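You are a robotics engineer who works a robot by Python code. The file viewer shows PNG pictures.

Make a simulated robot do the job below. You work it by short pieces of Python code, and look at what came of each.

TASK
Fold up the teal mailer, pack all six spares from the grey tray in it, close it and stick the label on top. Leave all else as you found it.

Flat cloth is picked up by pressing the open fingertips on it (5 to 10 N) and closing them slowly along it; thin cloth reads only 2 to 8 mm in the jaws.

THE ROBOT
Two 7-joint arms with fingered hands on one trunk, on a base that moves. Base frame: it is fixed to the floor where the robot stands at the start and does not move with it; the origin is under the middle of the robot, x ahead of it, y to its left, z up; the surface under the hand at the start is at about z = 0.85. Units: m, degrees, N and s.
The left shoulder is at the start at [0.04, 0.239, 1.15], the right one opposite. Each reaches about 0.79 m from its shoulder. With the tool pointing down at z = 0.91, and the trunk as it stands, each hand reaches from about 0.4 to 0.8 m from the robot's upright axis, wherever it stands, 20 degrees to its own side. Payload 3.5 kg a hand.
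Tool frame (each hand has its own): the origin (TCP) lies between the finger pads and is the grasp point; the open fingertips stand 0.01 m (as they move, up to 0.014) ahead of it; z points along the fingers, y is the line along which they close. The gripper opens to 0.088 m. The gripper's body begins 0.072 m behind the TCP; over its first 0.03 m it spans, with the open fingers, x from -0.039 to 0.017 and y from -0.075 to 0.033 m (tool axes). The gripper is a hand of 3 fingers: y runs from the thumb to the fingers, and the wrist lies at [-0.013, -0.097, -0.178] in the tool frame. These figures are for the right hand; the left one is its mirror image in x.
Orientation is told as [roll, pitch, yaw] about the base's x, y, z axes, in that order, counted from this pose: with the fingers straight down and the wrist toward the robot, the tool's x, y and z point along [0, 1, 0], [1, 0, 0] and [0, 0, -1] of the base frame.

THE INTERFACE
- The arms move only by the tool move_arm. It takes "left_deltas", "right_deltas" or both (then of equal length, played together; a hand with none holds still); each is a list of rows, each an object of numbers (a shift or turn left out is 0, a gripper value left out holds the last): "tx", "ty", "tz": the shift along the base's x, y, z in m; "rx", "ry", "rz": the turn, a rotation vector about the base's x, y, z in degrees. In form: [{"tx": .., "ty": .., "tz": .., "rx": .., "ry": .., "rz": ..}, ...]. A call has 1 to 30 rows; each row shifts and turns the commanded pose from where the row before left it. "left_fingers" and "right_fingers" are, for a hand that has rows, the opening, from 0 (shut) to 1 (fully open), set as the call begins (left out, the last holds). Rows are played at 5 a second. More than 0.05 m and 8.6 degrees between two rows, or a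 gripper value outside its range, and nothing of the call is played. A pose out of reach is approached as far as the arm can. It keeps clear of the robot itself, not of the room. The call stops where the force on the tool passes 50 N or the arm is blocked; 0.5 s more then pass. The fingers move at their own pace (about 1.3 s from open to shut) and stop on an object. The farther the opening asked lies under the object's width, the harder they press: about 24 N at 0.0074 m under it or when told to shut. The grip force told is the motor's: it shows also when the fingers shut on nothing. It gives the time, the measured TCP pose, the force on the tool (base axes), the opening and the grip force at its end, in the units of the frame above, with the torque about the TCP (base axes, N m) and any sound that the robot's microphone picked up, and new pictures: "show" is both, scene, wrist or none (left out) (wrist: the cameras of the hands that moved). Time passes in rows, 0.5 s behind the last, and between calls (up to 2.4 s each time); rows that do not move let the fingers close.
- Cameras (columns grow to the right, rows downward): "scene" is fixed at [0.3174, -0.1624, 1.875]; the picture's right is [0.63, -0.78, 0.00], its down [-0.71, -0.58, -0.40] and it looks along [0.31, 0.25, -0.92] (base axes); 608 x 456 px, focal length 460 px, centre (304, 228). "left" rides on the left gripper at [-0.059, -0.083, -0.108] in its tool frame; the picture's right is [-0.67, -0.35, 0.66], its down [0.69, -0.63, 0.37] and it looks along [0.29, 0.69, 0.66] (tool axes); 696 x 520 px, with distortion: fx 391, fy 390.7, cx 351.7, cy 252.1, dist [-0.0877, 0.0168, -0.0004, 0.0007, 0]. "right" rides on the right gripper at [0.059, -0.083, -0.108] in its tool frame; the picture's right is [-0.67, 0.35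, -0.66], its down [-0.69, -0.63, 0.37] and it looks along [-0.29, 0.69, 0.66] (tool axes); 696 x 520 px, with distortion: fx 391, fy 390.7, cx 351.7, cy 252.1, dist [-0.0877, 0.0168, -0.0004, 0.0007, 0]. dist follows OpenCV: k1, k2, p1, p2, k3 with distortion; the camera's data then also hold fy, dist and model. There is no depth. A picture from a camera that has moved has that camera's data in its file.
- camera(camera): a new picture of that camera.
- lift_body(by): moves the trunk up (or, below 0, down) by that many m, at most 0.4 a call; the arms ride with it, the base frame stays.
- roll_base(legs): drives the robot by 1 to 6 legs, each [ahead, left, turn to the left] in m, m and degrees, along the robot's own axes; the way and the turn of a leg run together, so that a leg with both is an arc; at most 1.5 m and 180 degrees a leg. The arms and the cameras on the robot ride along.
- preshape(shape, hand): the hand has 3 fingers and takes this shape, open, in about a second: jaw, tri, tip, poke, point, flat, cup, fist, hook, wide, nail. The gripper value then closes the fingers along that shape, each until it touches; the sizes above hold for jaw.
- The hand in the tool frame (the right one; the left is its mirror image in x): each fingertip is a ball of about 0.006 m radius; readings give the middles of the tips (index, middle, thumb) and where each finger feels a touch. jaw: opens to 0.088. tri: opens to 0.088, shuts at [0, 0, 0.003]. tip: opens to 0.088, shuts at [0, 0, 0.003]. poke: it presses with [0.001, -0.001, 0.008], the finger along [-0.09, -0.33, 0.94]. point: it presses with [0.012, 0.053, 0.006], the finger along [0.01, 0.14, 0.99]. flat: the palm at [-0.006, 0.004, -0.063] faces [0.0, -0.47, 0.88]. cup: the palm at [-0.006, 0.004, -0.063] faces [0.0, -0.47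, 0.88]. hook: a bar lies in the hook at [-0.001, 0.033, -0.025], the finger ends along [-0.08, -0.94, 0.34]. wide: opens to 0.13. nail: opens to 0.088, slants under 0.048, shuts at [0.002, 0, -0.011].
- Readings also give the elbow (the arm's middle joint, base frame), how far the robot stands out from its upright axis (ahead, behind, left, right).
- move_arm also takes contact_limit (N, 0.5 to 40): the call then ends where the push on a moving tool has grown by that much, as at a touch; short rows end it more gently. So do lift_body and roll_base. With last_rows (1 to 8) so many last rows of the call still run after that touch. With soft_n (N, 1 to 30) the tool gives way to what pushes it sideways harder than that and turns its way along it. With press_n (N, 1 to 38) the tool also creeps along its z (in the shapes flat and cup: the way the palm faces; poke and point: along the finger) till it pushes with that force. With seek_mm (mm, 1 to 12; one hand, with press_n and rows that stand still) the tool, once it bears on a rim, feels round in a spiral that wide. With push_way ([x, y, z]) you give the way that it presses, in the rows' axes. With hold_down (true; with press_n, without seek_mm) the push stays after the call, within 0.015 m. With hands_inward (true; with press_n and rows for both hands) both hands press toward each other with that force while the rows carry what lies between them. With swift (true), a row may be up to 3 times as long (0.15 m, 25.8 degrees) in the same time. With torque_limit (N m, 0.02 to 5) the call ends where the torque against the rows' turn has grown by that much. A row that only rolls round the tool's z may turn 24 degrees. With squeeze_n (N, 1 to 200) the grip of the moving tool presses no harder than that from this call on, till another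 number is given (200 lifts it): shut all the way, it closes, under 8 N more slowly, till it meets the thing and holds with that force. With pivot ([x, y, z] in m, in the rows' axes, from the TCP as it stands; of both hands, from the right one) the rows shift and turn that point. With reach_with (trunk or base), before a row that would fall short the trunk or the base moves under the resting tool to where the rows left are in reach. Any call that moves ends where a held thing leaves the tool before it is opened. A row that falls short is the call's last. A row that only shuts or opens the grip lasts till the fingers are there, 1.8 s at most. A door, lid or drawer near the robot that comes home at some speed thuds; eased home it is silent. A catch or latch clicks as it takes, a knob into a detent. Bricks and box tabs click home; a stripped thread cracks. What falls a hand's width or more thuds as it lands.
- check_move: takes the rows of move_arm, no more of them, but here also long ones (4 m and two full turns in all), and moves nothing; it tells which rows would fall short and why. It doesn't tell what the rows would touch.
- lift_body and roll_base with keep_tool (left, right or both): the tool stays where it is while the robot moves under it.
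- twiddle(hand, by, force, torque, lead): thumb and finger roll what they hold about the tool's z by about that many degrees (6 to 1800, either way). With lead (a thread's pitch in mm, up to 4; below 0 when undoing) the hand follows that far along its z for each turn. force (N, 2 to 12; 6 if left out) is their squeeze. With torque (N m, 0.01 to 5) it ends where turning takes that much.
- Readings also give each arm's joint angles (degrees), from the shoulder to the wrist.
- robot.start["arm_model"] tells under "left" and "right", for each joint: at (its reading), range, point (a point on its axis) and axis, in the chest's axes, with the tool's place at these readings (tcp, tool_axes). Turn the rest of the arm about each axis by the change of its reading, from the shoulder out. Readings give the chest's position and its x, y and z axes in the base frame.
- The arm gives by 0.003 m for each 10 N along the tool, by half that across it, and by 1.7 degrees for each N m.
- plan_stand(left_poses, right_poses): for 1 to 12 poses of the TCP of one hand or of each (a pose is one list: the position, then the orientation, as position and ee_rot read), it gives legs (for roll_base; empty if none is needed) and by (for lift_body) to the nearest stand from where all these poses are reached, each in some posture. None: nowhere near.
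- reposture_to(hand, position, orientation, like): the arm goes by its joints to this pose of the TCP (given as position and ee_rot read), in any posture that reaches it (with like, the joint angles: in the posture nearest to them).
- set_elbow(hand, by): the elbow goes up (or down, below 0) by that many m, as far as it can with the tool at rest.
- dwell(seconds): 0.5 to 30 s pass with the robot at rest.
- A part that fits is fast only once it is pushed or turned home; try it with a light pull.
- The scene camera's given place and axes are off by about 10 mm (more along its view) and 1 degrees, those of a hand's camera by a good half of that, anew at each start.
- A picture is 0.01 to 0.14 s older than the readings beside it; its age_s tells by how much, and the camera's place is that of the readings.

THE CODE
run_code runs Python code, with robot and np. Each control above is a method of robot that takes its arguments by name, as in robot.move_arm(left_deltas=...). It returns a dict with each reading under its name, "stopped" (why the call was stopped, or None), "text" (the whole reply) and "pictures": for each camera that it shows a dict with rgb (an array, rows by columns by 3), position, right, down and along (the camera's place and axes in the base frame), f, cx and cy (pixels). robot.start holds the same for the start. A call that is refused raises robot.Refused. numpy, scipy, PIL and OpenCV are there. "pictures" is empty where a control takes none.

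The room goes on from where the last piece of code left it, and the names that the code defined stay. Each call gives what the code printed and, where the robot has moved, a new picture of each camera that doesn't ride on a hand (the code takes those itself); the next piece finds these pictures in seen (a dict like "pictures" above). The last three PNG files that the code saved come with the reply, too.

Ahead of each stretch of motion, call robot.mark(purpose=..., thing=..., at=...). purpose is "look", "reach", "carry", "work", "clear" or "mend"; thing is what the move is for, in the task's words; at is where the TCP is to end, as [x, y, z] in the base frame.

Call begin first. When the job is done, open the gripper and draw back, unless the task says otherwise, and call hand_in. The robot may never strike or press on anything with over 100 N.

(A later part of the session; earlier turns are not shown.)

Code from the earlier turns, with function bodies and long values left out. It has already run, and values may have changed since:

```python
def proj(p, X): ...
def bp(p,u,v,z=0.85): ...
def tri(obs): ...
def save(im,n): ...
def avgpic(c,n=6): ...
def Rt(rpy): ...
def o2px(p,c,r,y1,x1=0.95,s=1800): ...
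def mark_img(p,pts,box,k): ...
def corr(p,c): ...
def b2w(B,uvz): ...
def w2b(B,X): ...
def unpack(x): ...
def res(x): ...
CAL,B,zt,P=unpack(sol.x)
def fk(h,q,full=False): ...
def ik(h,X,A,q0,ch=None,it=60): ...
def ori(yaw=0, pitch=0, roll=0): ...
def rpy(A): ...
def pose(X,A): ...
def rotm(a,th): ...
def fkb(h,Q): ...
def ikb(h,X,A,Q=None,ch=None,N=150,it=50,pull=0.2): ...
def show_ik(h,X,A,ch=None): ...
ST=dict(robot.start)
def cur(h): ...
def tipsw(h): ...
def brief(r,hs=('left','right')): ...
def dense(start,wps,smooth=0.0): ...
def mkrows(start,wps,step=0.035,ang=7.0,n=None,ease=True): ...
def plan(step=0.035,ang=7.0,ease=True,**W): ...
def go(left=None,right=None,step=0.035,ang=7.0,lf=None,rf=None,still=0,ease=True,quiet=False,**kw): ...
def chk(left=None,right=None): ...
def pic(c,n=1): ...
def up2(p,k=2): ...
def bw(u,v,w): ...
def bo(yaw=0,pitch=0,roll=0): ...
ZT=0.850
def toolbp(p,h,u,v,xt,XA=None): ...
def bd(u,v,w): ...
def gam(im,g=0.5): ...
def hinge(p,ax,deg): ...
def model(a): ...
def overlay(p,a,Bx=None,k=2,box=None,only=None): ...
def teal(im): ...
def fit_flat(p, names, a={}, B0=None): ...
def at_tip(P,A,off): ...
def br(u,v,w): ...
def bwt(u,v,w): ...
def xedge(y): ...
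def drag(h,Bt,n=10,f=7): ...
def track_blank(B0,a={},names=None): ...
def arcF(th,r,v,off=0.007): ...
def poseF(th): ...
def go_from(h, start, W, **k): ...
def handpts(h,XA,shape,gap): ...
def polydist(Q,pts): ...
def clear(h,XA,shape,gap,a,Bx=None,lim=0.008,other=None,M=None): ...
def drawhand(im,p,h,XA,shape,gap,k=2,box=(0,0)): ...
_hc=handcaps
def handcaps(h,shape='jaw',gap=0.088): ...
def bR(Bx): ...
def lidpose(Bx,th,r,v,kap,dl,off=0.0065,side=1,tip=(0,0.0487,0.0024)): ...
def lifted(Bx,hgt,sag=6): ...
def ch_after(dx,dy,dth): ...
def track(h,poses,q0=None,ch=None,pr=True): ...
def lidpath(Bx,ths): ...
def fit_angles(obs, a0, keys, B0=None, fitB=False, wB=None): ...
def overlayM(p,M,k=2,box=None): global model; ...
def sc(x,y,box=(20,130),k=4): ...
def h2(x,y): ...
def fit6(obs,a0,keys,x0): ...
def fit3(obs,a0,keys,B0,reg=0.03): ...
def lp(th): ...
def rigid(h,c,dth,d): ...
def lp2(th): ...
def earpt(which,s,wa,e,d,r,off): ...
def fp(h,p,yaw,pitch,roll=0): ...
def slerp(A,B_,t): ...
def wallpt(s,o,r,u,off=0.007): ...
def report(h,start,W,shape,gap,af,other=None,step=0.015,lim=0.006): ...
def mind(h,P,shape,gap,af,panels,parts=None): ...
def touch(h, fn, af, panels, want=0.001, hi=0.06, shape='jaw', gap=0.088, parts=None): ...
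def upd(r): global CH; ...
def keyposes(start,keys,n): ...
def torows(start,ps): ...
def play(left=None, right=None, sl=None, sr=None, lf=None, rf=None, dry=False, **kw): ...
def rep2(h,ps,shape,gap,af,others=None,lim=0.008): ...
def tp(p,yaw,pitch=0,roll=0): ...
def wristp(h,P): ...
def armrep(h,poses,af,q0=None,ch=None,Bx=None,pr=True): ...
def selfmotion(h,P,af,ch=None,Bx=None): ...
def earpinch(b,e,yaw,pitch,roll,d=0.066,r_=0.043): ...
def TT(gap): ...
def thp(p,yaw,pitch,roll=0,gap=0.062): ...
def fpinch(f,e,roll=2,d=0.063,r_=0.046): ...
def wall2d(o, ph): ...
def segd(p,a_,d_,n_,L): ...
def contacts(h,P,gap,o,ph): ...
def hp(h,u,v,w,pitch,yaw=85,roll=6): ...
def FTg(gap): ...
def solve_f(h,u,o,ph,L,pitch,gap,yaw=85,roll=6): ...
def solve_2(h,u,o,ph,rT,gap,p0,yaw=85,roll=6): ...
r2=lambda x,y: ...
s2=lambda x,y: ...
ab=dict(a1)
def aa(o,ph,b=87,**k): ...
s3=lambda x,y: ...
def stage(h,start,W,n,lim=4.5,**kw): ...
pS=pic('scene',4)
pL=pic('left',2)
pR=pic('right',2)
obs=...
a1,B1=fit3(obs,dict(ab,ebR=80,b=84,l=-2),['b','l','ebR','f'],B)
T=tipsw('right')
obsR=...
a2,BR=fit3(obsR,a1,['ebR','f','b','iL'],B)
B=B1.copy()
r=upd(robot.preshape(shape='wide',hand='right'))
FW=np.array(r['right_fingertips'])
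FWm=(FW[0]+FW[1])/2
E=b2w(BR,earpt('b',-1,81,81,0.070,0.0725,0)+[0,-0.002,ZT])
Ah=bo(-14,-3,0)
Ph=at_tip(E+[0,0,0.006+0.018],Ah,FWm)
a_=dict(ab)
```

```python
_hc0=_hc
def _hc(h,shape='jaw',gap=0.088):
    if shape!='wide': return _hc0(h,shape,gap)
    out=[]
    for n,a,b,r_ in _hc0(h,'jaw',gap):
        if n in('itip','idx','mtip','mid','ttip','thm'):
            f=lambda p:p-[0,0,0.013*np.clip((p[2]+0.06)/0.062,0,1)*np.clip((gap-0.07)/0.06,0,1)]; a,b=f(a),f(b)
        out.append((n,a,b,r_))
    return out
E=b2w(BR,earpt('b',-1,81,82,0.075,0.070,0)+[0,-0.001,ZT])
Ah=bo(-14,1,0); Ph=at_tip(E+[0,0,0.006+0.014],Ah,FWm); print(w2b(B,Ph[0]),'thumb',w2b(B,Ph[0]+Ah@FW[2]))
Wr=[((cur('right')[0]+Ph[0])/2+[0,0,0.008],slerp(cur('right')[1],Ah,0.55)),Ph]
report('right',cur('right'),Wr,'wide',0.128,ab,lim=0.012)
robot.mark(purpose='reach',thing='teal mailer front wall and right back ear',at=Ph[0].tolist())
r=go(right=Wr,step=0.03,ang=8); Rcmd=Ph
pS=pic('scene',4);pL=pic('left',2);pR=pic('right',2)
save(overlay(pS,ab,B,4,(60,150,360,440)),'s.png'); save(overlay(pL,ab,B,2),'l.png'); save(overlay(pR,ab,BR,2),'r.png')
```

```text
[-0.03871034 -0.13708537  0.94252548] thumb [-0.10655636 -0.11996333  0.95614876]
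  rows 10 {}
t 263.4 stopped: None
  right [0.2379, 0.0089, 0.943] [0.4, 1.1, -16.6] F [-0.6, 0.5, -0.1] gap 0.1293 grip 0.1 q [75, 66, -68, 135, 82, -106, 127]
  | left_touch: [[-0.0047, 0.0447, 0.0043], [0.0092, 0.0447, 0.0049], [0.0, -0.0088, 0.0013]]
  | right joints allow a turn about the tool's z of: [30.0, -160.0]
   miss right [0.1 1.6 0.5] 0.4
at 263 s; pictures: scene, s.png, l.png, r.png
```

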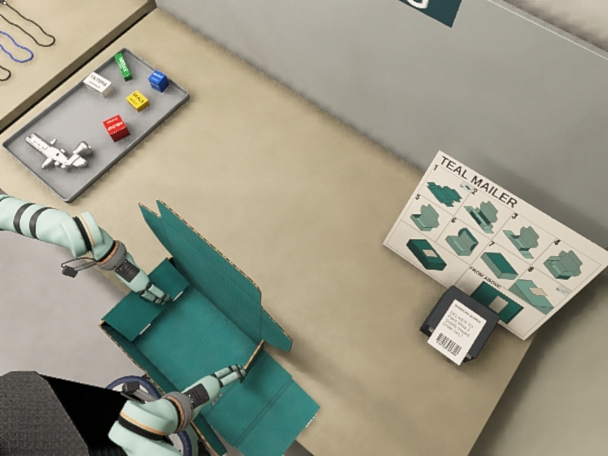

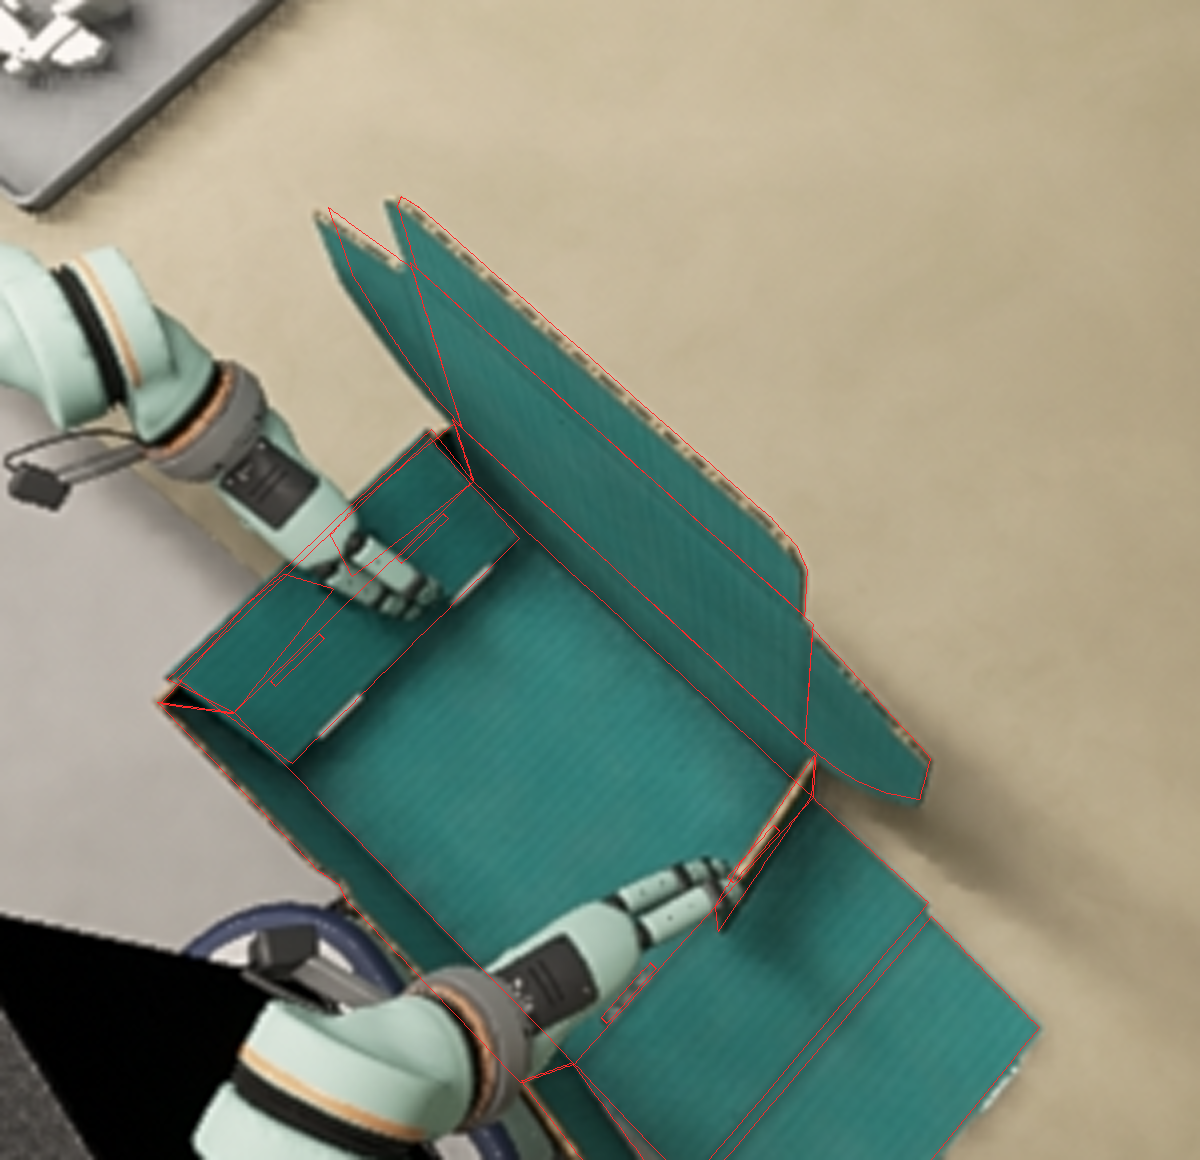

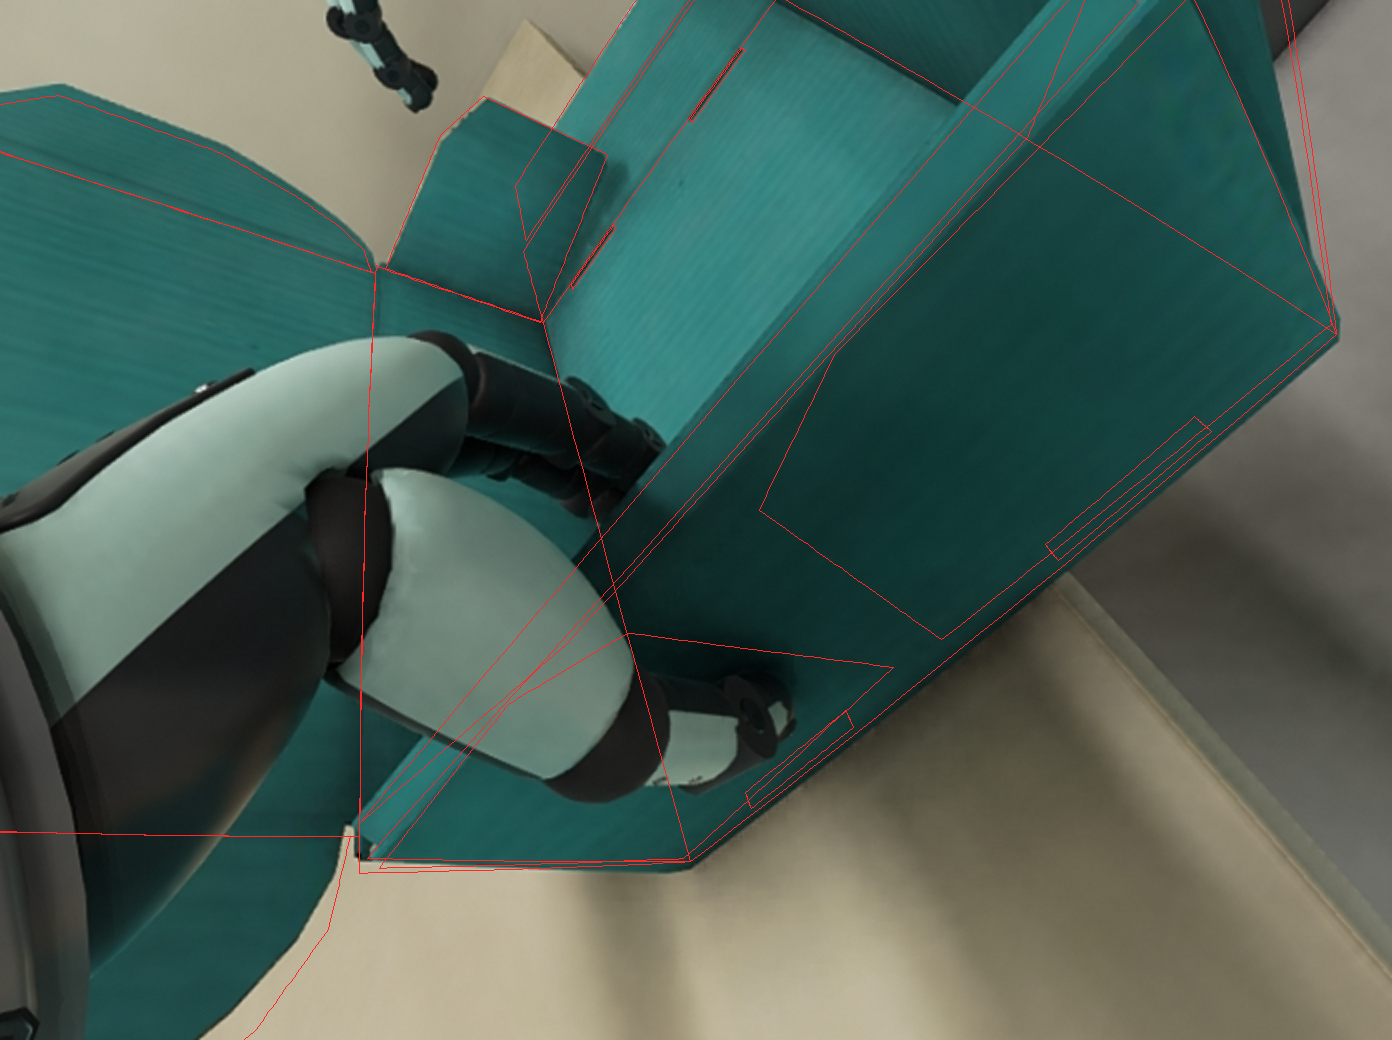

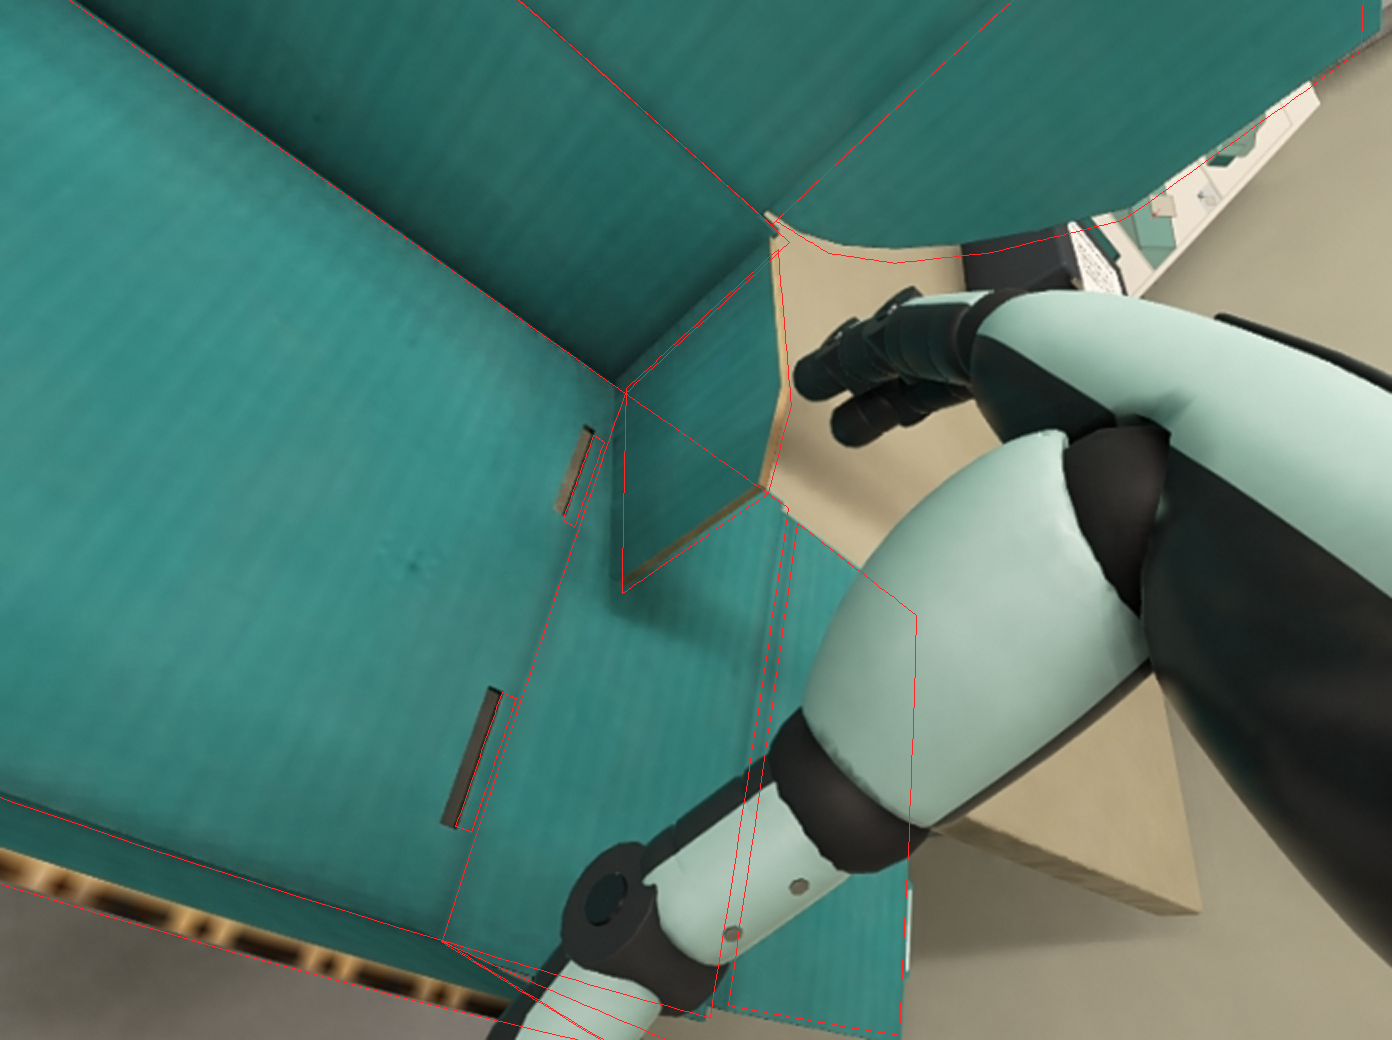

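```python
e2=tri([(pR,*h2(764,488)),(pL,*h2(488,98))]); e3=tri([(pR,*h2(785,385)),(pL,*h2(443,140))])
ti=tri([(pR,*h2(820,377)),(pL,*h2(418,97))]); tm=tri([(pR,*h2(856,423)),(pL,*h2(424,80))])
print(e2,e3,ti,tm,np.array(tipsw('right')))
```

```text
(array([ 0.29346044, -0.01684843,  0.92492999]), [np.float64(0.0011048641511642611), np.float64(0.0011048641511640484)]) (array([ 0.31875167, -0.01098634,  0.93413951]), [np.float64(0.0018477433492944271), np.float64(0.0018477433492942606)]) (array([ 0.30765716, -0.0070182 ,  0.95146291]), [np.float64(0.0014530636168239418), np.float64(0.001453063616823762)]) (array([ 0.30282787, -0.02066016,  0.95090737]), [np.float64(0.0016052987905260377), np.float64(0.001605298790525901)]) [[ 0.30588697 -0.00633787  0.95310144]
 [ 0.30170922 -0.02136756  0.95258688]
 [ 0.1702109   0.02908791  0.95745906]]
at 263 s; pictures: none, as the robot has not moved
```

```python
B=B1.copy(); uh=bw(1,0,0)-bw(0,0,0); vh=bw(0,1,0)-bw(0,0,0); zh=np.array([0,0,1.])
X,A=cur('right'); F0=X+A@FWm
Wr=[at_tip(F0-0.001*uh-0.019*zh,bo(-14,1,0),FWm),at_tip(F0-0.007*uh-0.025*zh,bo(-14,0,0),FWm),at_tip(F0-0.0125*uh-0.031*zh,bo(-14,-4,0),FWm)]
for P in Wr: print(w2b(B,P[0]+P[1]@FW[2]).round(4),w2b(B,P[0]+P[1]@FWm).round(4))
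armrep('right',Wr,ab)
robot.mark(purpose='work',thing='teal mailer right back ear',at=Wr[-1][0].tolist())
r=play(right=keyposes(cur('right'),[(3,Wr[0]),(5,Wr[1]),(7,Wr[2])],7),contact_limit=6); print(r['right_fingertips'],r['left_force'])
pS=pic('scene',4);pL=pic('left',2);pR=pic('right',2)
a_=dict(ab,b=90)
save(overlay(pS,a_,B,4,(60,150,360,440)),'s.png'); save(overlay(pL,a_,B,2),'l.png'); save(overlay(pR,a_,B+[0,-0.003,0],2),'r.png')
```

```text
[-0.1075 -0.1185  0.9375] [ 0.0276 -0.1548  0.9331]
[-0.1136 -0.1185  0.929 ] [ 0.0216 -0.1548  0.9271]
[-0.1189 -0.1185  0.9133] [ 0.0161 -0.1548  0.9211]
   [0.237 0.009 0.924] [  72   64  -69  134   78 -106  127] err 0.0 mar 10 elb [ 0.04 -0.24  1.13] front 130 table 238
   [0.231 0.009 0.917] [  71   64  -70  136   75 -107  129] err 0.0 mar 8 elb [ 0.04 -0.25  1.12] front 123 table 234
   [0.226 0.009 0.906] [  68   63  -72  138   68 -109  132] err 0.0 mar 6 elb [ 0.04 -0.25  1.11] front 111 table 227
right rows 7 max step 0.006 2.0
t 265.4 stopped: stopped in row 6 (right hand): the force on the tool changed by as much as was asked; the commanded pose now lies on the row's line, as far along as the tool got
  right [0.2319, 0.0083, 0.9195] [-0.4, 0.7, -16.3] F [-0.1, 0.2, 1.2] gap 0.13 grip 0.1 q [72, 65, -70, 136, 77, -107, 128]
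  | left_touch: [[-0.0054, 0.0422, 0.0049], [0.0086, 0.0412, 0.0062], [-0.0011, -0.0098, 0.0024]]
  | right_touch: [[0.002, 0.0743, -0.01], [-0.0042, 0.0693, -0.0114], [0.0008, -0.0585, -0.0141]]
  | right joints allow a turn about the tool's z of: [30.0, -180.0]
  | stopped in row 6 (right hand): the force on the tool changed by as much as was asked; the commanded pose now lies on the row's line, as far along as the tool got
   miss right [ 5.5 -0.7 13.7] 4.7
[[0.0066, 0.0699, -0.0132], [-0.0089, 0.0714, -0.0111], [0.0001, -0.0709, -0.0131]] [0.5, -2.0, 3.7]
at 265 s; pictures: scene, s.png, l.png, r.png
```

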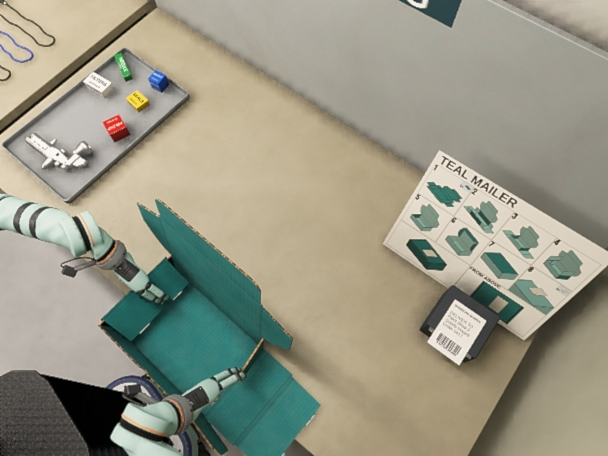

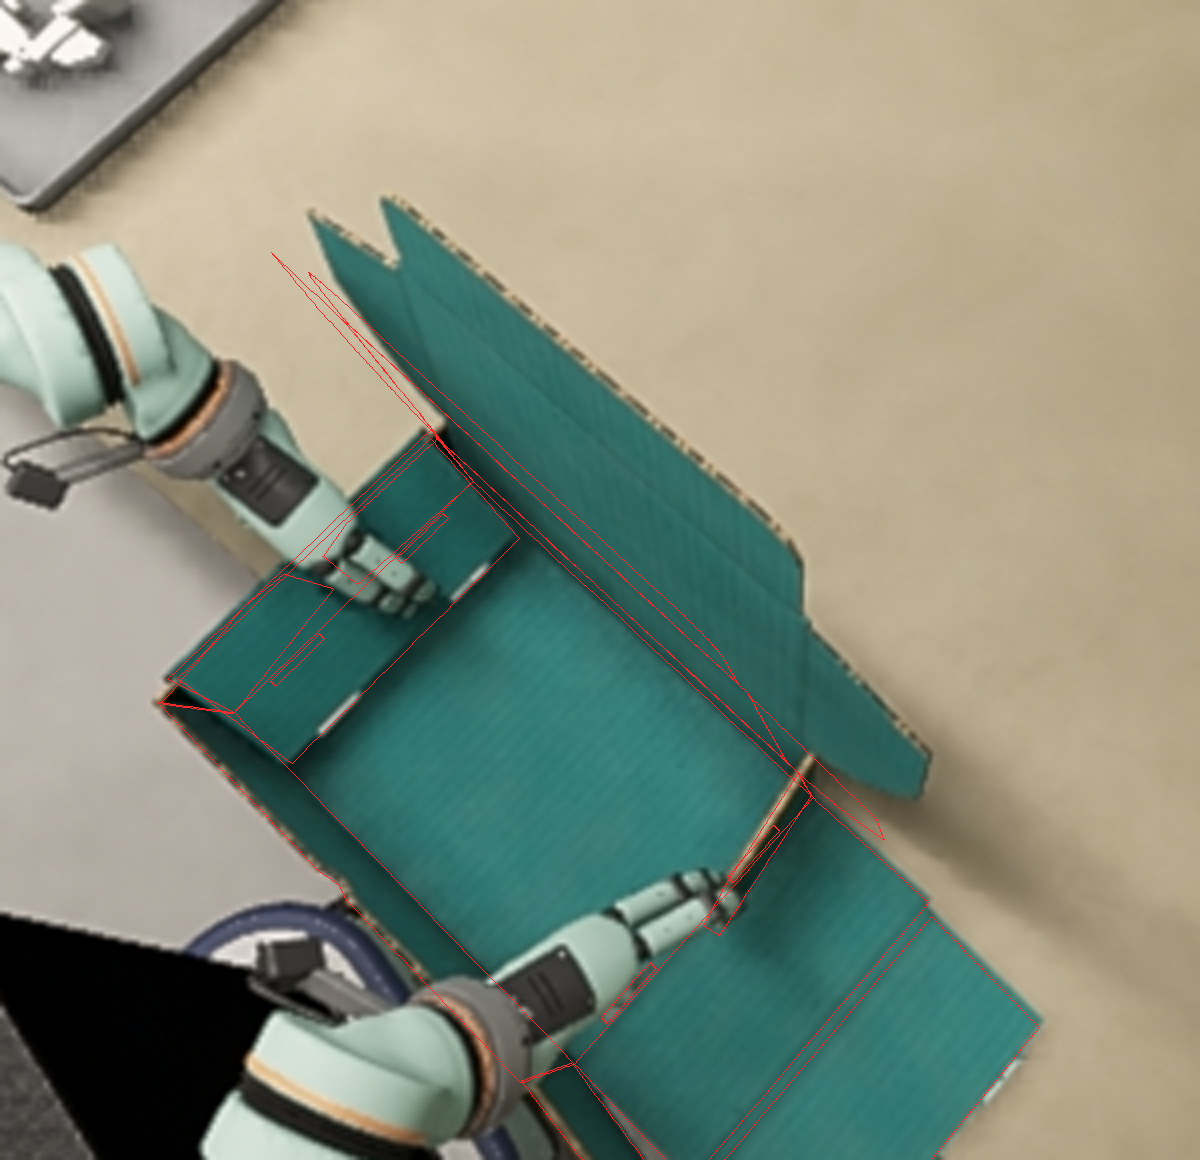

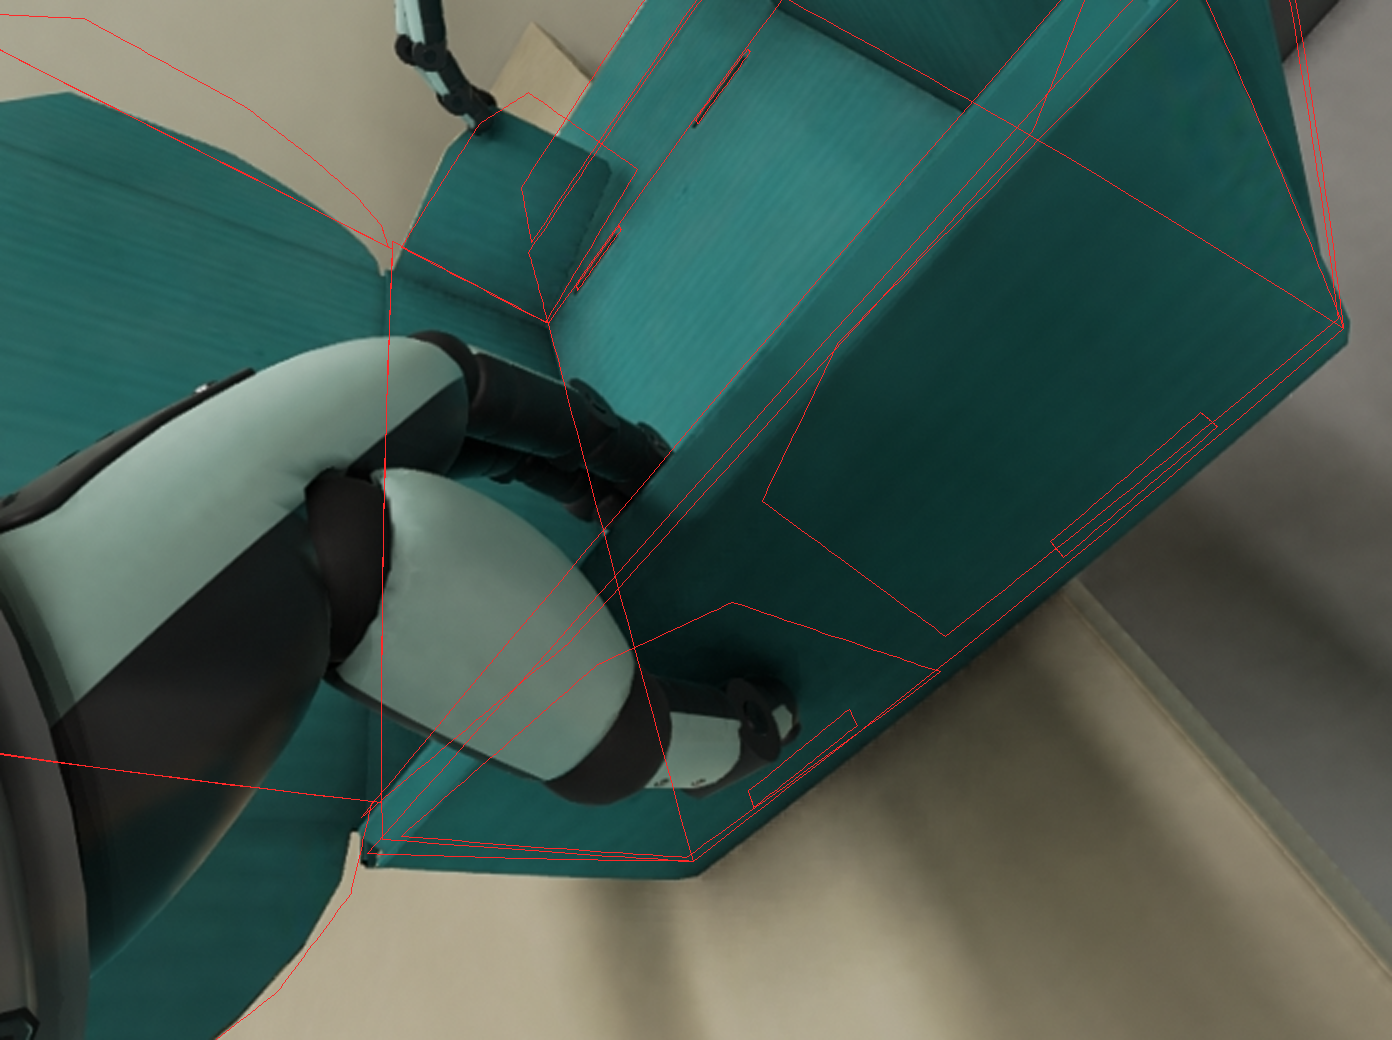

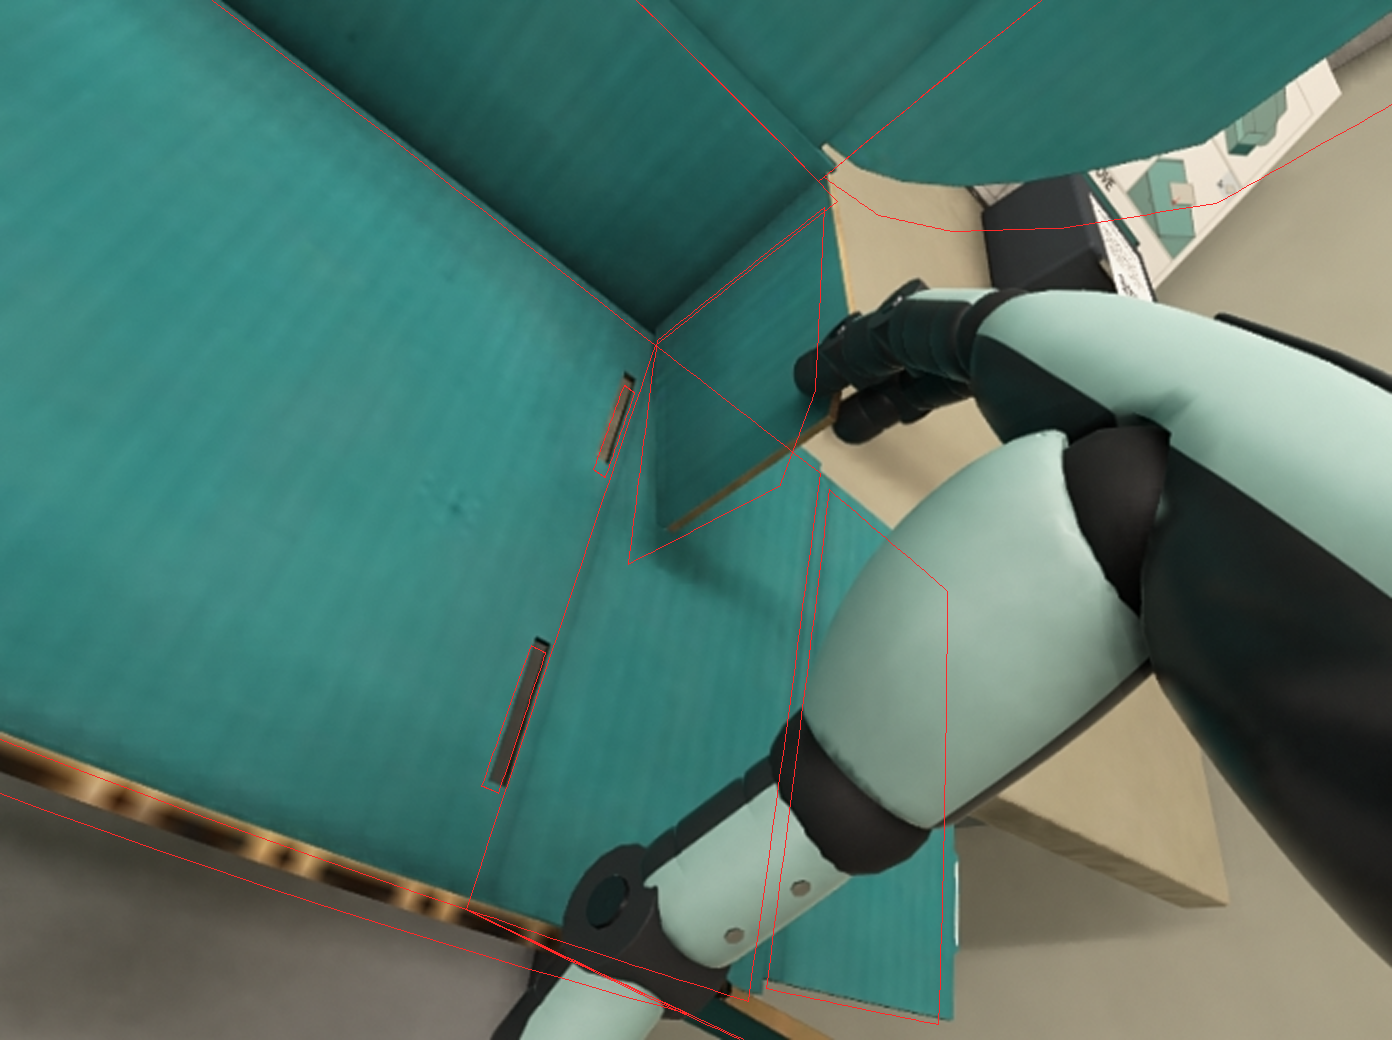

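```python
print(ST['left_position'],ST['left_finger_gap'],ST['left_fingertips'],w2b(B,cur('left')[0]))
X,A=cur('right'); F0=X+A@FWm
P=at_tip(F0-0.002*zh,bo(-14,3,0),FWm); print((P[0]-X)*1000)
robot.mark(purpose='work',thing='teal mailer front and back wall',at=P[0].tolist())
r=play(right=keyposes(cur('right'),[(2,P)],4),rf=0.84,squeeze_n=7); print(r['right_fingertips'],r['left_force'],r['right_wrist_torque'])
pS=pic('scene',4);pL=pic('left',2);pR=pic('right',2)
a_=dict(ab,b=90,f=90)
save(overlay(pS,a_,B,4,(60,150,360,440)),'s.png'); save(overlay(pL,a_,B,2),'l.png'); save(overlay(pR,a_,B+[0,-0.003,0],2),'r.png')
```

```text
[0.3081, 0.2744, 0.9004] 0.0522 [[-0.0047, 0.0446, 0.0032], [0.0094, 0.0453, 0.003], [0.0004, -0.0149, 0.002]] [0.01968218 0.13290295 0.9004    ]
[-0.20087077  0.44616535  0.82798871]
right rows 4 max step 0.0 1.2
t 267.4 stopped: None
  right [0.2321, 0.0079, 0.9183] [0.1, 2.5, -17.0] F [-1.2, 1.5, 0.4] gap 0.1076 grip 0.1 q [72, 66, -69, 135, 79, -105, 127]
  | left_mean force: [-0.06, -1.06, 4.25]
  | left_touch: [[-0.0052, 0.0419, 0.0059], [0.0091, 0.0409, 0.005], [-0.0005, -0.0105, 0.0017]]
  | right_mean force: [-0.73, 0.19, 0.27]
  | right_touch: [-, -, [0.001, -0.0532, -0.0105]]
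  | right joints allow a turn about the tool's z of: [30.0, -160.0]
   miss right [ 0.4 -0.8 -2. ] 0.7
[[0.0048, 0.0559, -0.0011], [-0.0093, 0.0584, -0.0014], [0.001, -0.0601, -0.0047]] [-0.1, -0.8, 3.8] [-0.01, -0.04, -0.02]
at 267 s; pictures: scene, s.png, l.png, r.png
```

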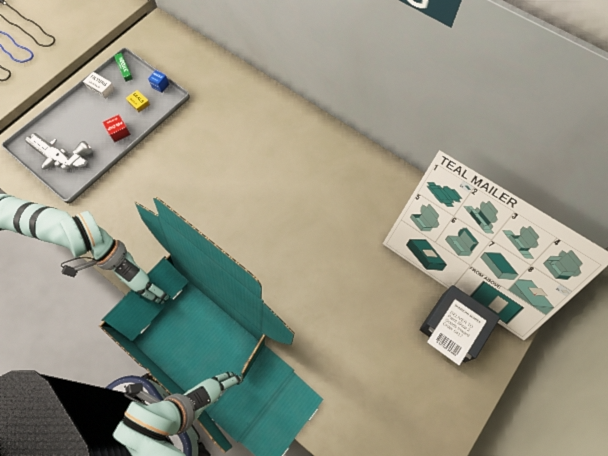

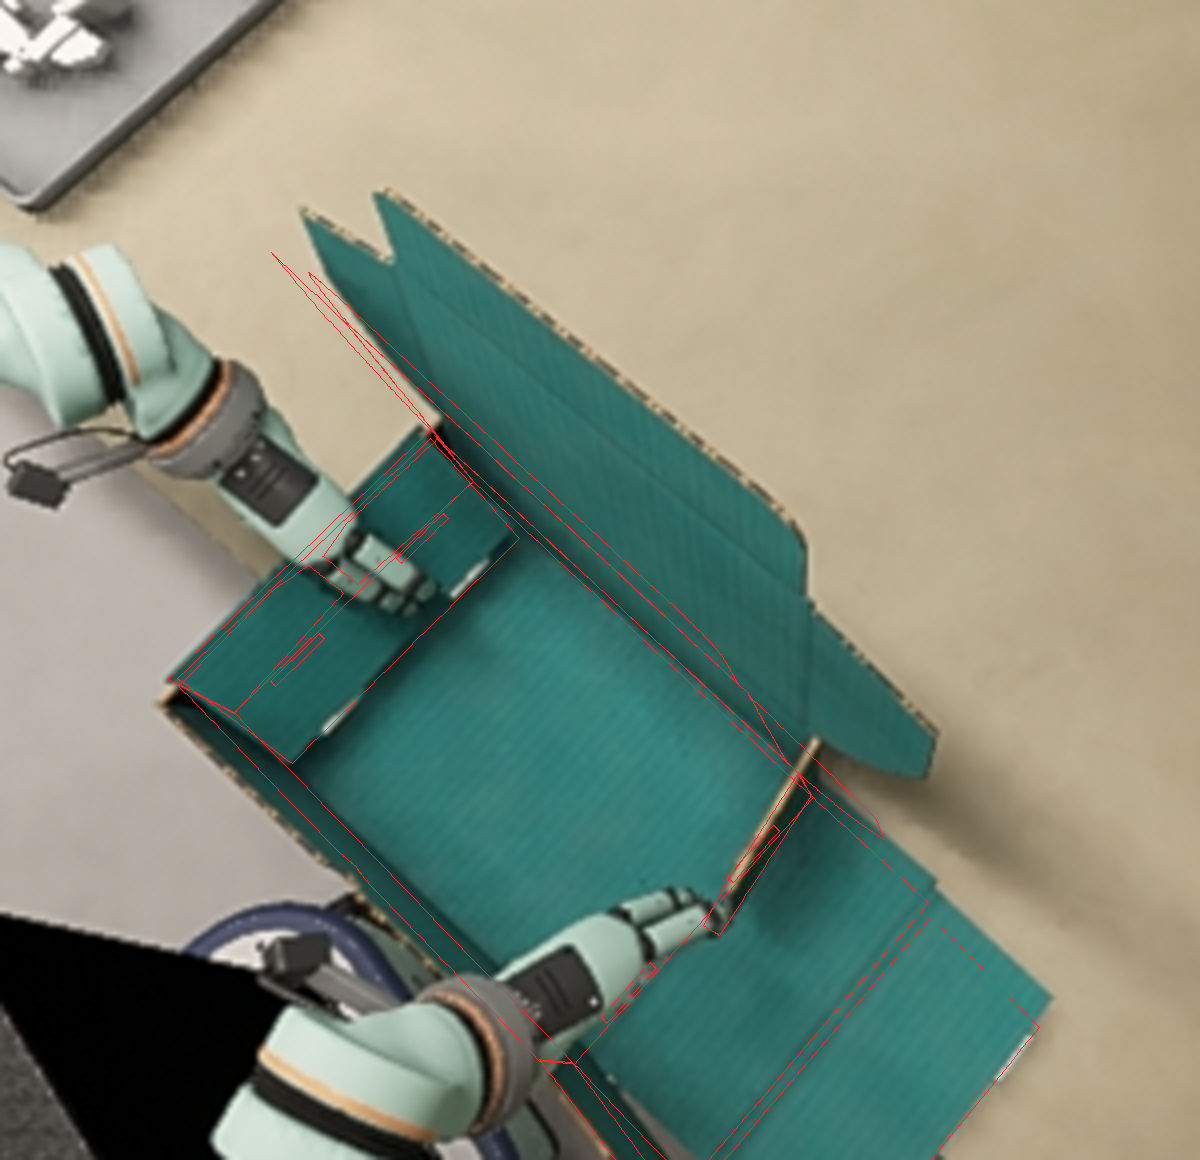

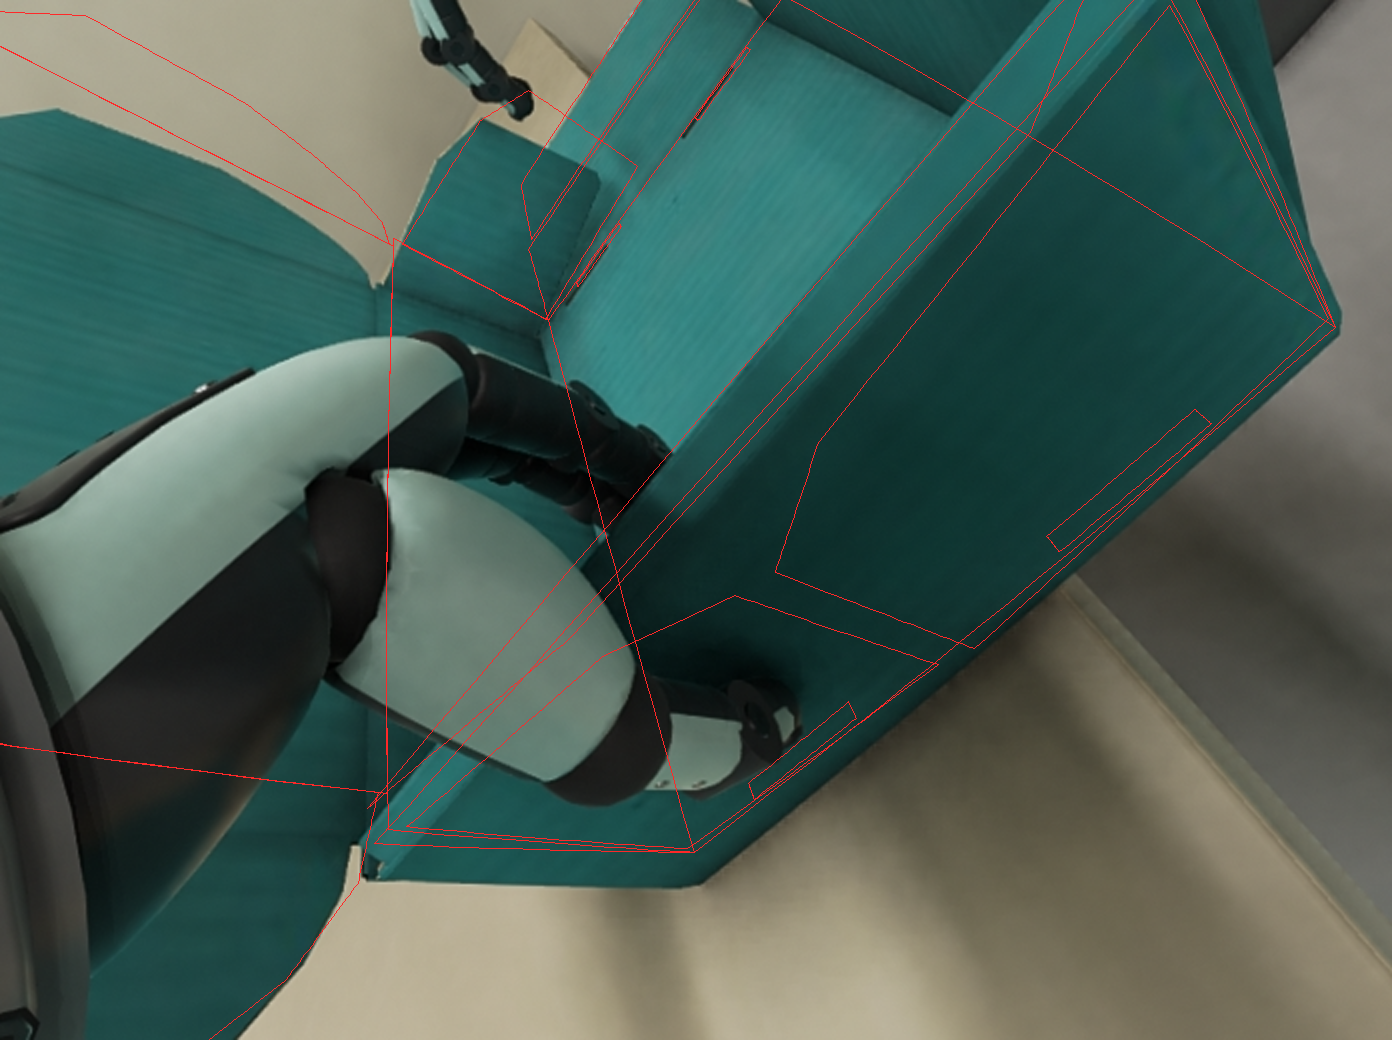

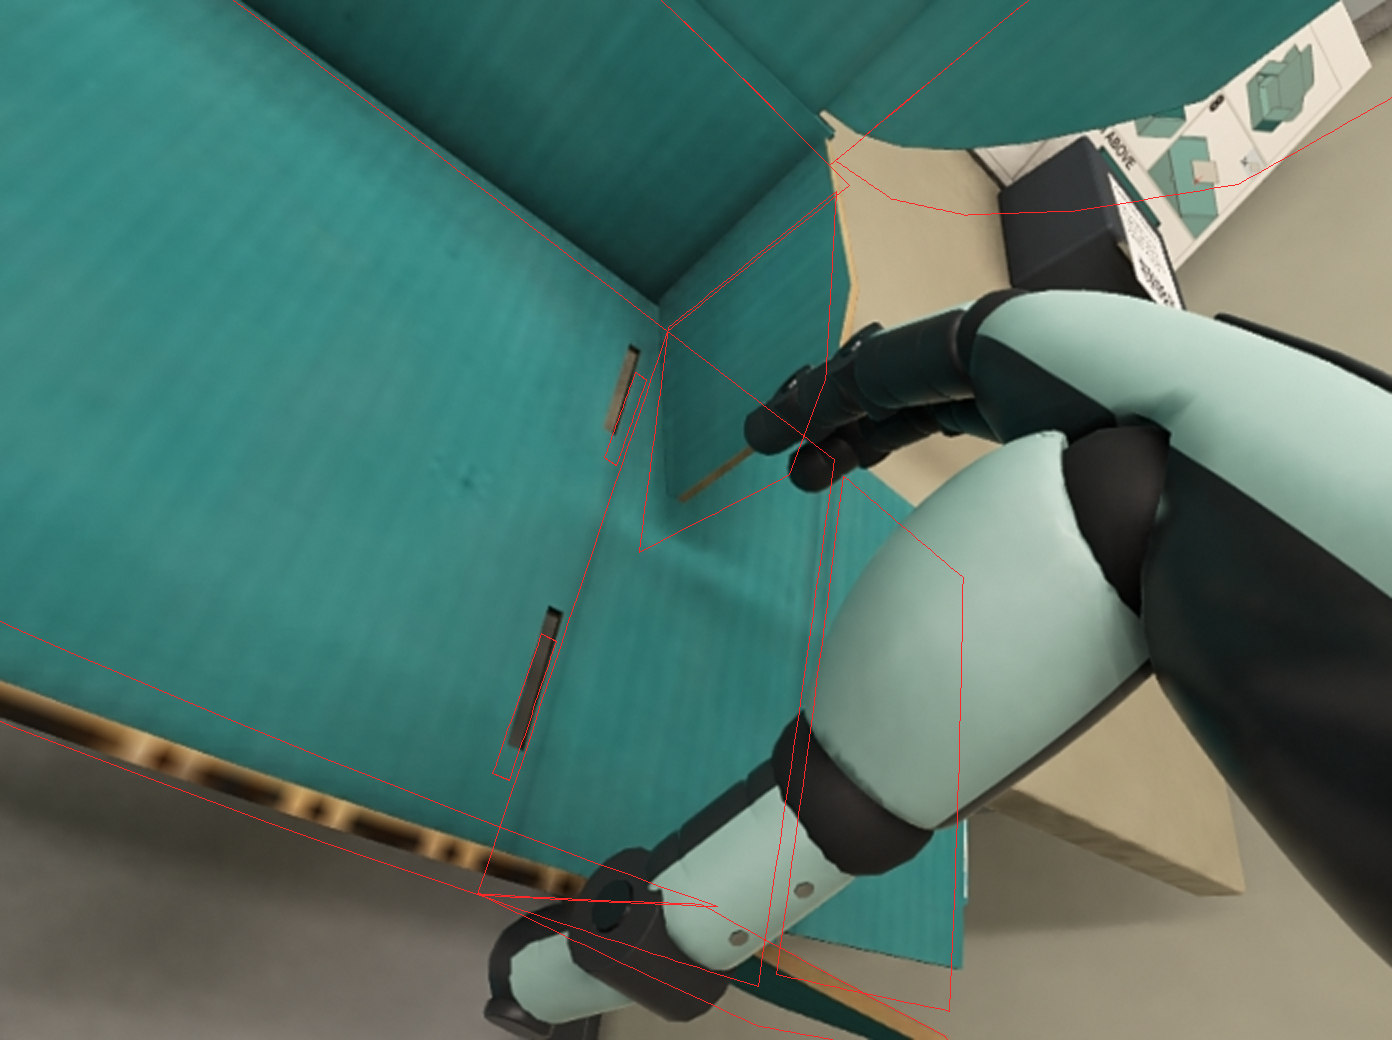

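```python
obs=[(pL,'oL',3,h2(700,885)),(pL,'oL',0,h2(1340,332)),(pL,'oL',2,h2(378,880)),(pL,'ebR',2,h2(483,120)),(pL,'ebR',3,h2(438,160)),(pS,'front',5,s3(160,706)),(pS,'iR',2,s3(1052,997)),(pS,'back',1,s3(820,741)),(pS,'back',2,s3(441,420)),(pS,'dL',5,s3(303,208)),(pS,'iL',1,s3(296,762)),(pS,'iL',2,s3(510,532)),(pR,'base',1,h2(659,305)),(pR,'ebR',1,h2(679,500)),(pR,'ebR',3,h2(856,290))]
a1,B1=fit3(obs,dict(ab),['b','ebR','f','oL','iL'],B); B=B1.copy(); ab=dict(a1)
uh=bw(1,0,0)-bw(0,0,0); vh=bw(0,1,0)-bw(0,0,0)
print(w2b(B,cur('left')[0]))
PLo=hp('left',0.018,0.119,0.057,0,86,6); print(contacts('left',PLo,0.064,89,134))
X,A=cur('right'); PRu=(X+0.02*zh-0.003*uh,A)
robot.mark(purpose='mend',thing='teal mailer left wall',at=PLo[0].tolist())
r=play(left=keyposes(cur('left'),[(3,PLo)],4),right=keyposes(cur('right'),[(3,PRu)],4),lf=0.72); print(r['left_fingertips'])
```

```text
[0.2874 0.1452] -0.43 {'f': 80.6, 'b': 82.3, 'l': -0.3, 'efL': 86.2, 'efR': -6.8, 'ebL': 87.7, 'oL': 87.3, 'sL': 60, 'iL': 75.4, 'ebR': 76.1, 'dL': -2.1, 'oR': 0} res [1.7 1.3 0.4 0.8 1.2 0.6 0.7 1.9 1.5 0.6 0.5 1.1 1.2 0.6 1.2]
[0.02020799 0.12988208 0.9003    ]
(np.float64(0.004121569923627743), np.float64(0.06246937109728453), np.float64(0.0003916574677821456), np.float64(0.0984678990221589))
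left rows 4 max step 0.004 0.9
right rows 4 max step 0.007 0.0
t 269.4 stopped: None
  left [0.3054, 0.266, 0.9048] [5.9, 0.2, -86.8] F [0.1, 0.1, 1.7] gap 0.0562 grip 0.1 q [54, 53, -45, 114, 96, -76, 5]
  right [0.2284, 0.0076, 0.941] [0.1, 2.5, -17.0] F [0.4, 0.2, 0.2] gap 0.1087 grip 0.0 q [74, 67, -68, 137, 83, -106, 128]
  | left_touch: [[-0.0045, 0.0441, 0.0057], [0.0085, 0.0435, 0.0057], [-0.0012, -0.0175, 0.0028]]
  | left joints allow a turn about the tool's z of: [250.0, -90.0]
  | right joints allow a turn about the tool's z of: [30.0, -160.0]
   miss left [-0.9  2.  -2.2] 0.4
   miss right [-0.7 -0.3  2.7] 0.0
[[-0.004, 0.0468, 0.0029], [0.0095, 0.0462, 0.0036], [0.0002, -0.0224, 0.0021]]
at 269 s; pictures: scene
```

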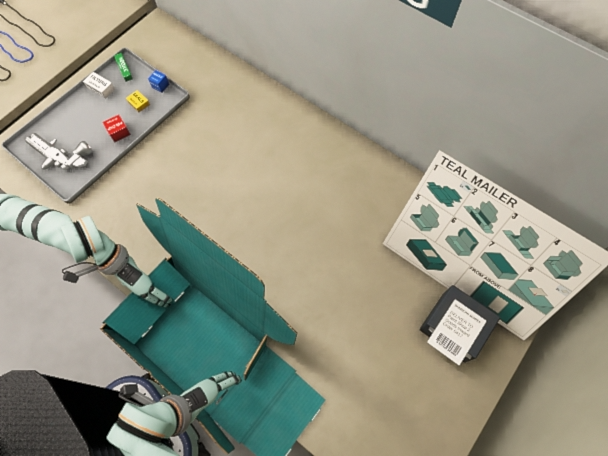

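```python
r=robot.camera(camera='left'); print(r['text'][:1500])
pS=pic('scene',4);pL=pic('left',2);pR=pic('right',2)
a_=dict(ab)
save(overlay(pS,a_,B,4,(60,150,360,440)),'s.png'); save(overlay(pL,a_,B,2),'l.png'); save(overlay(pR,a_,B,2),'r.png')
```

```text
taken
at 271 s; pictures: s.png, l.png, r.png
```

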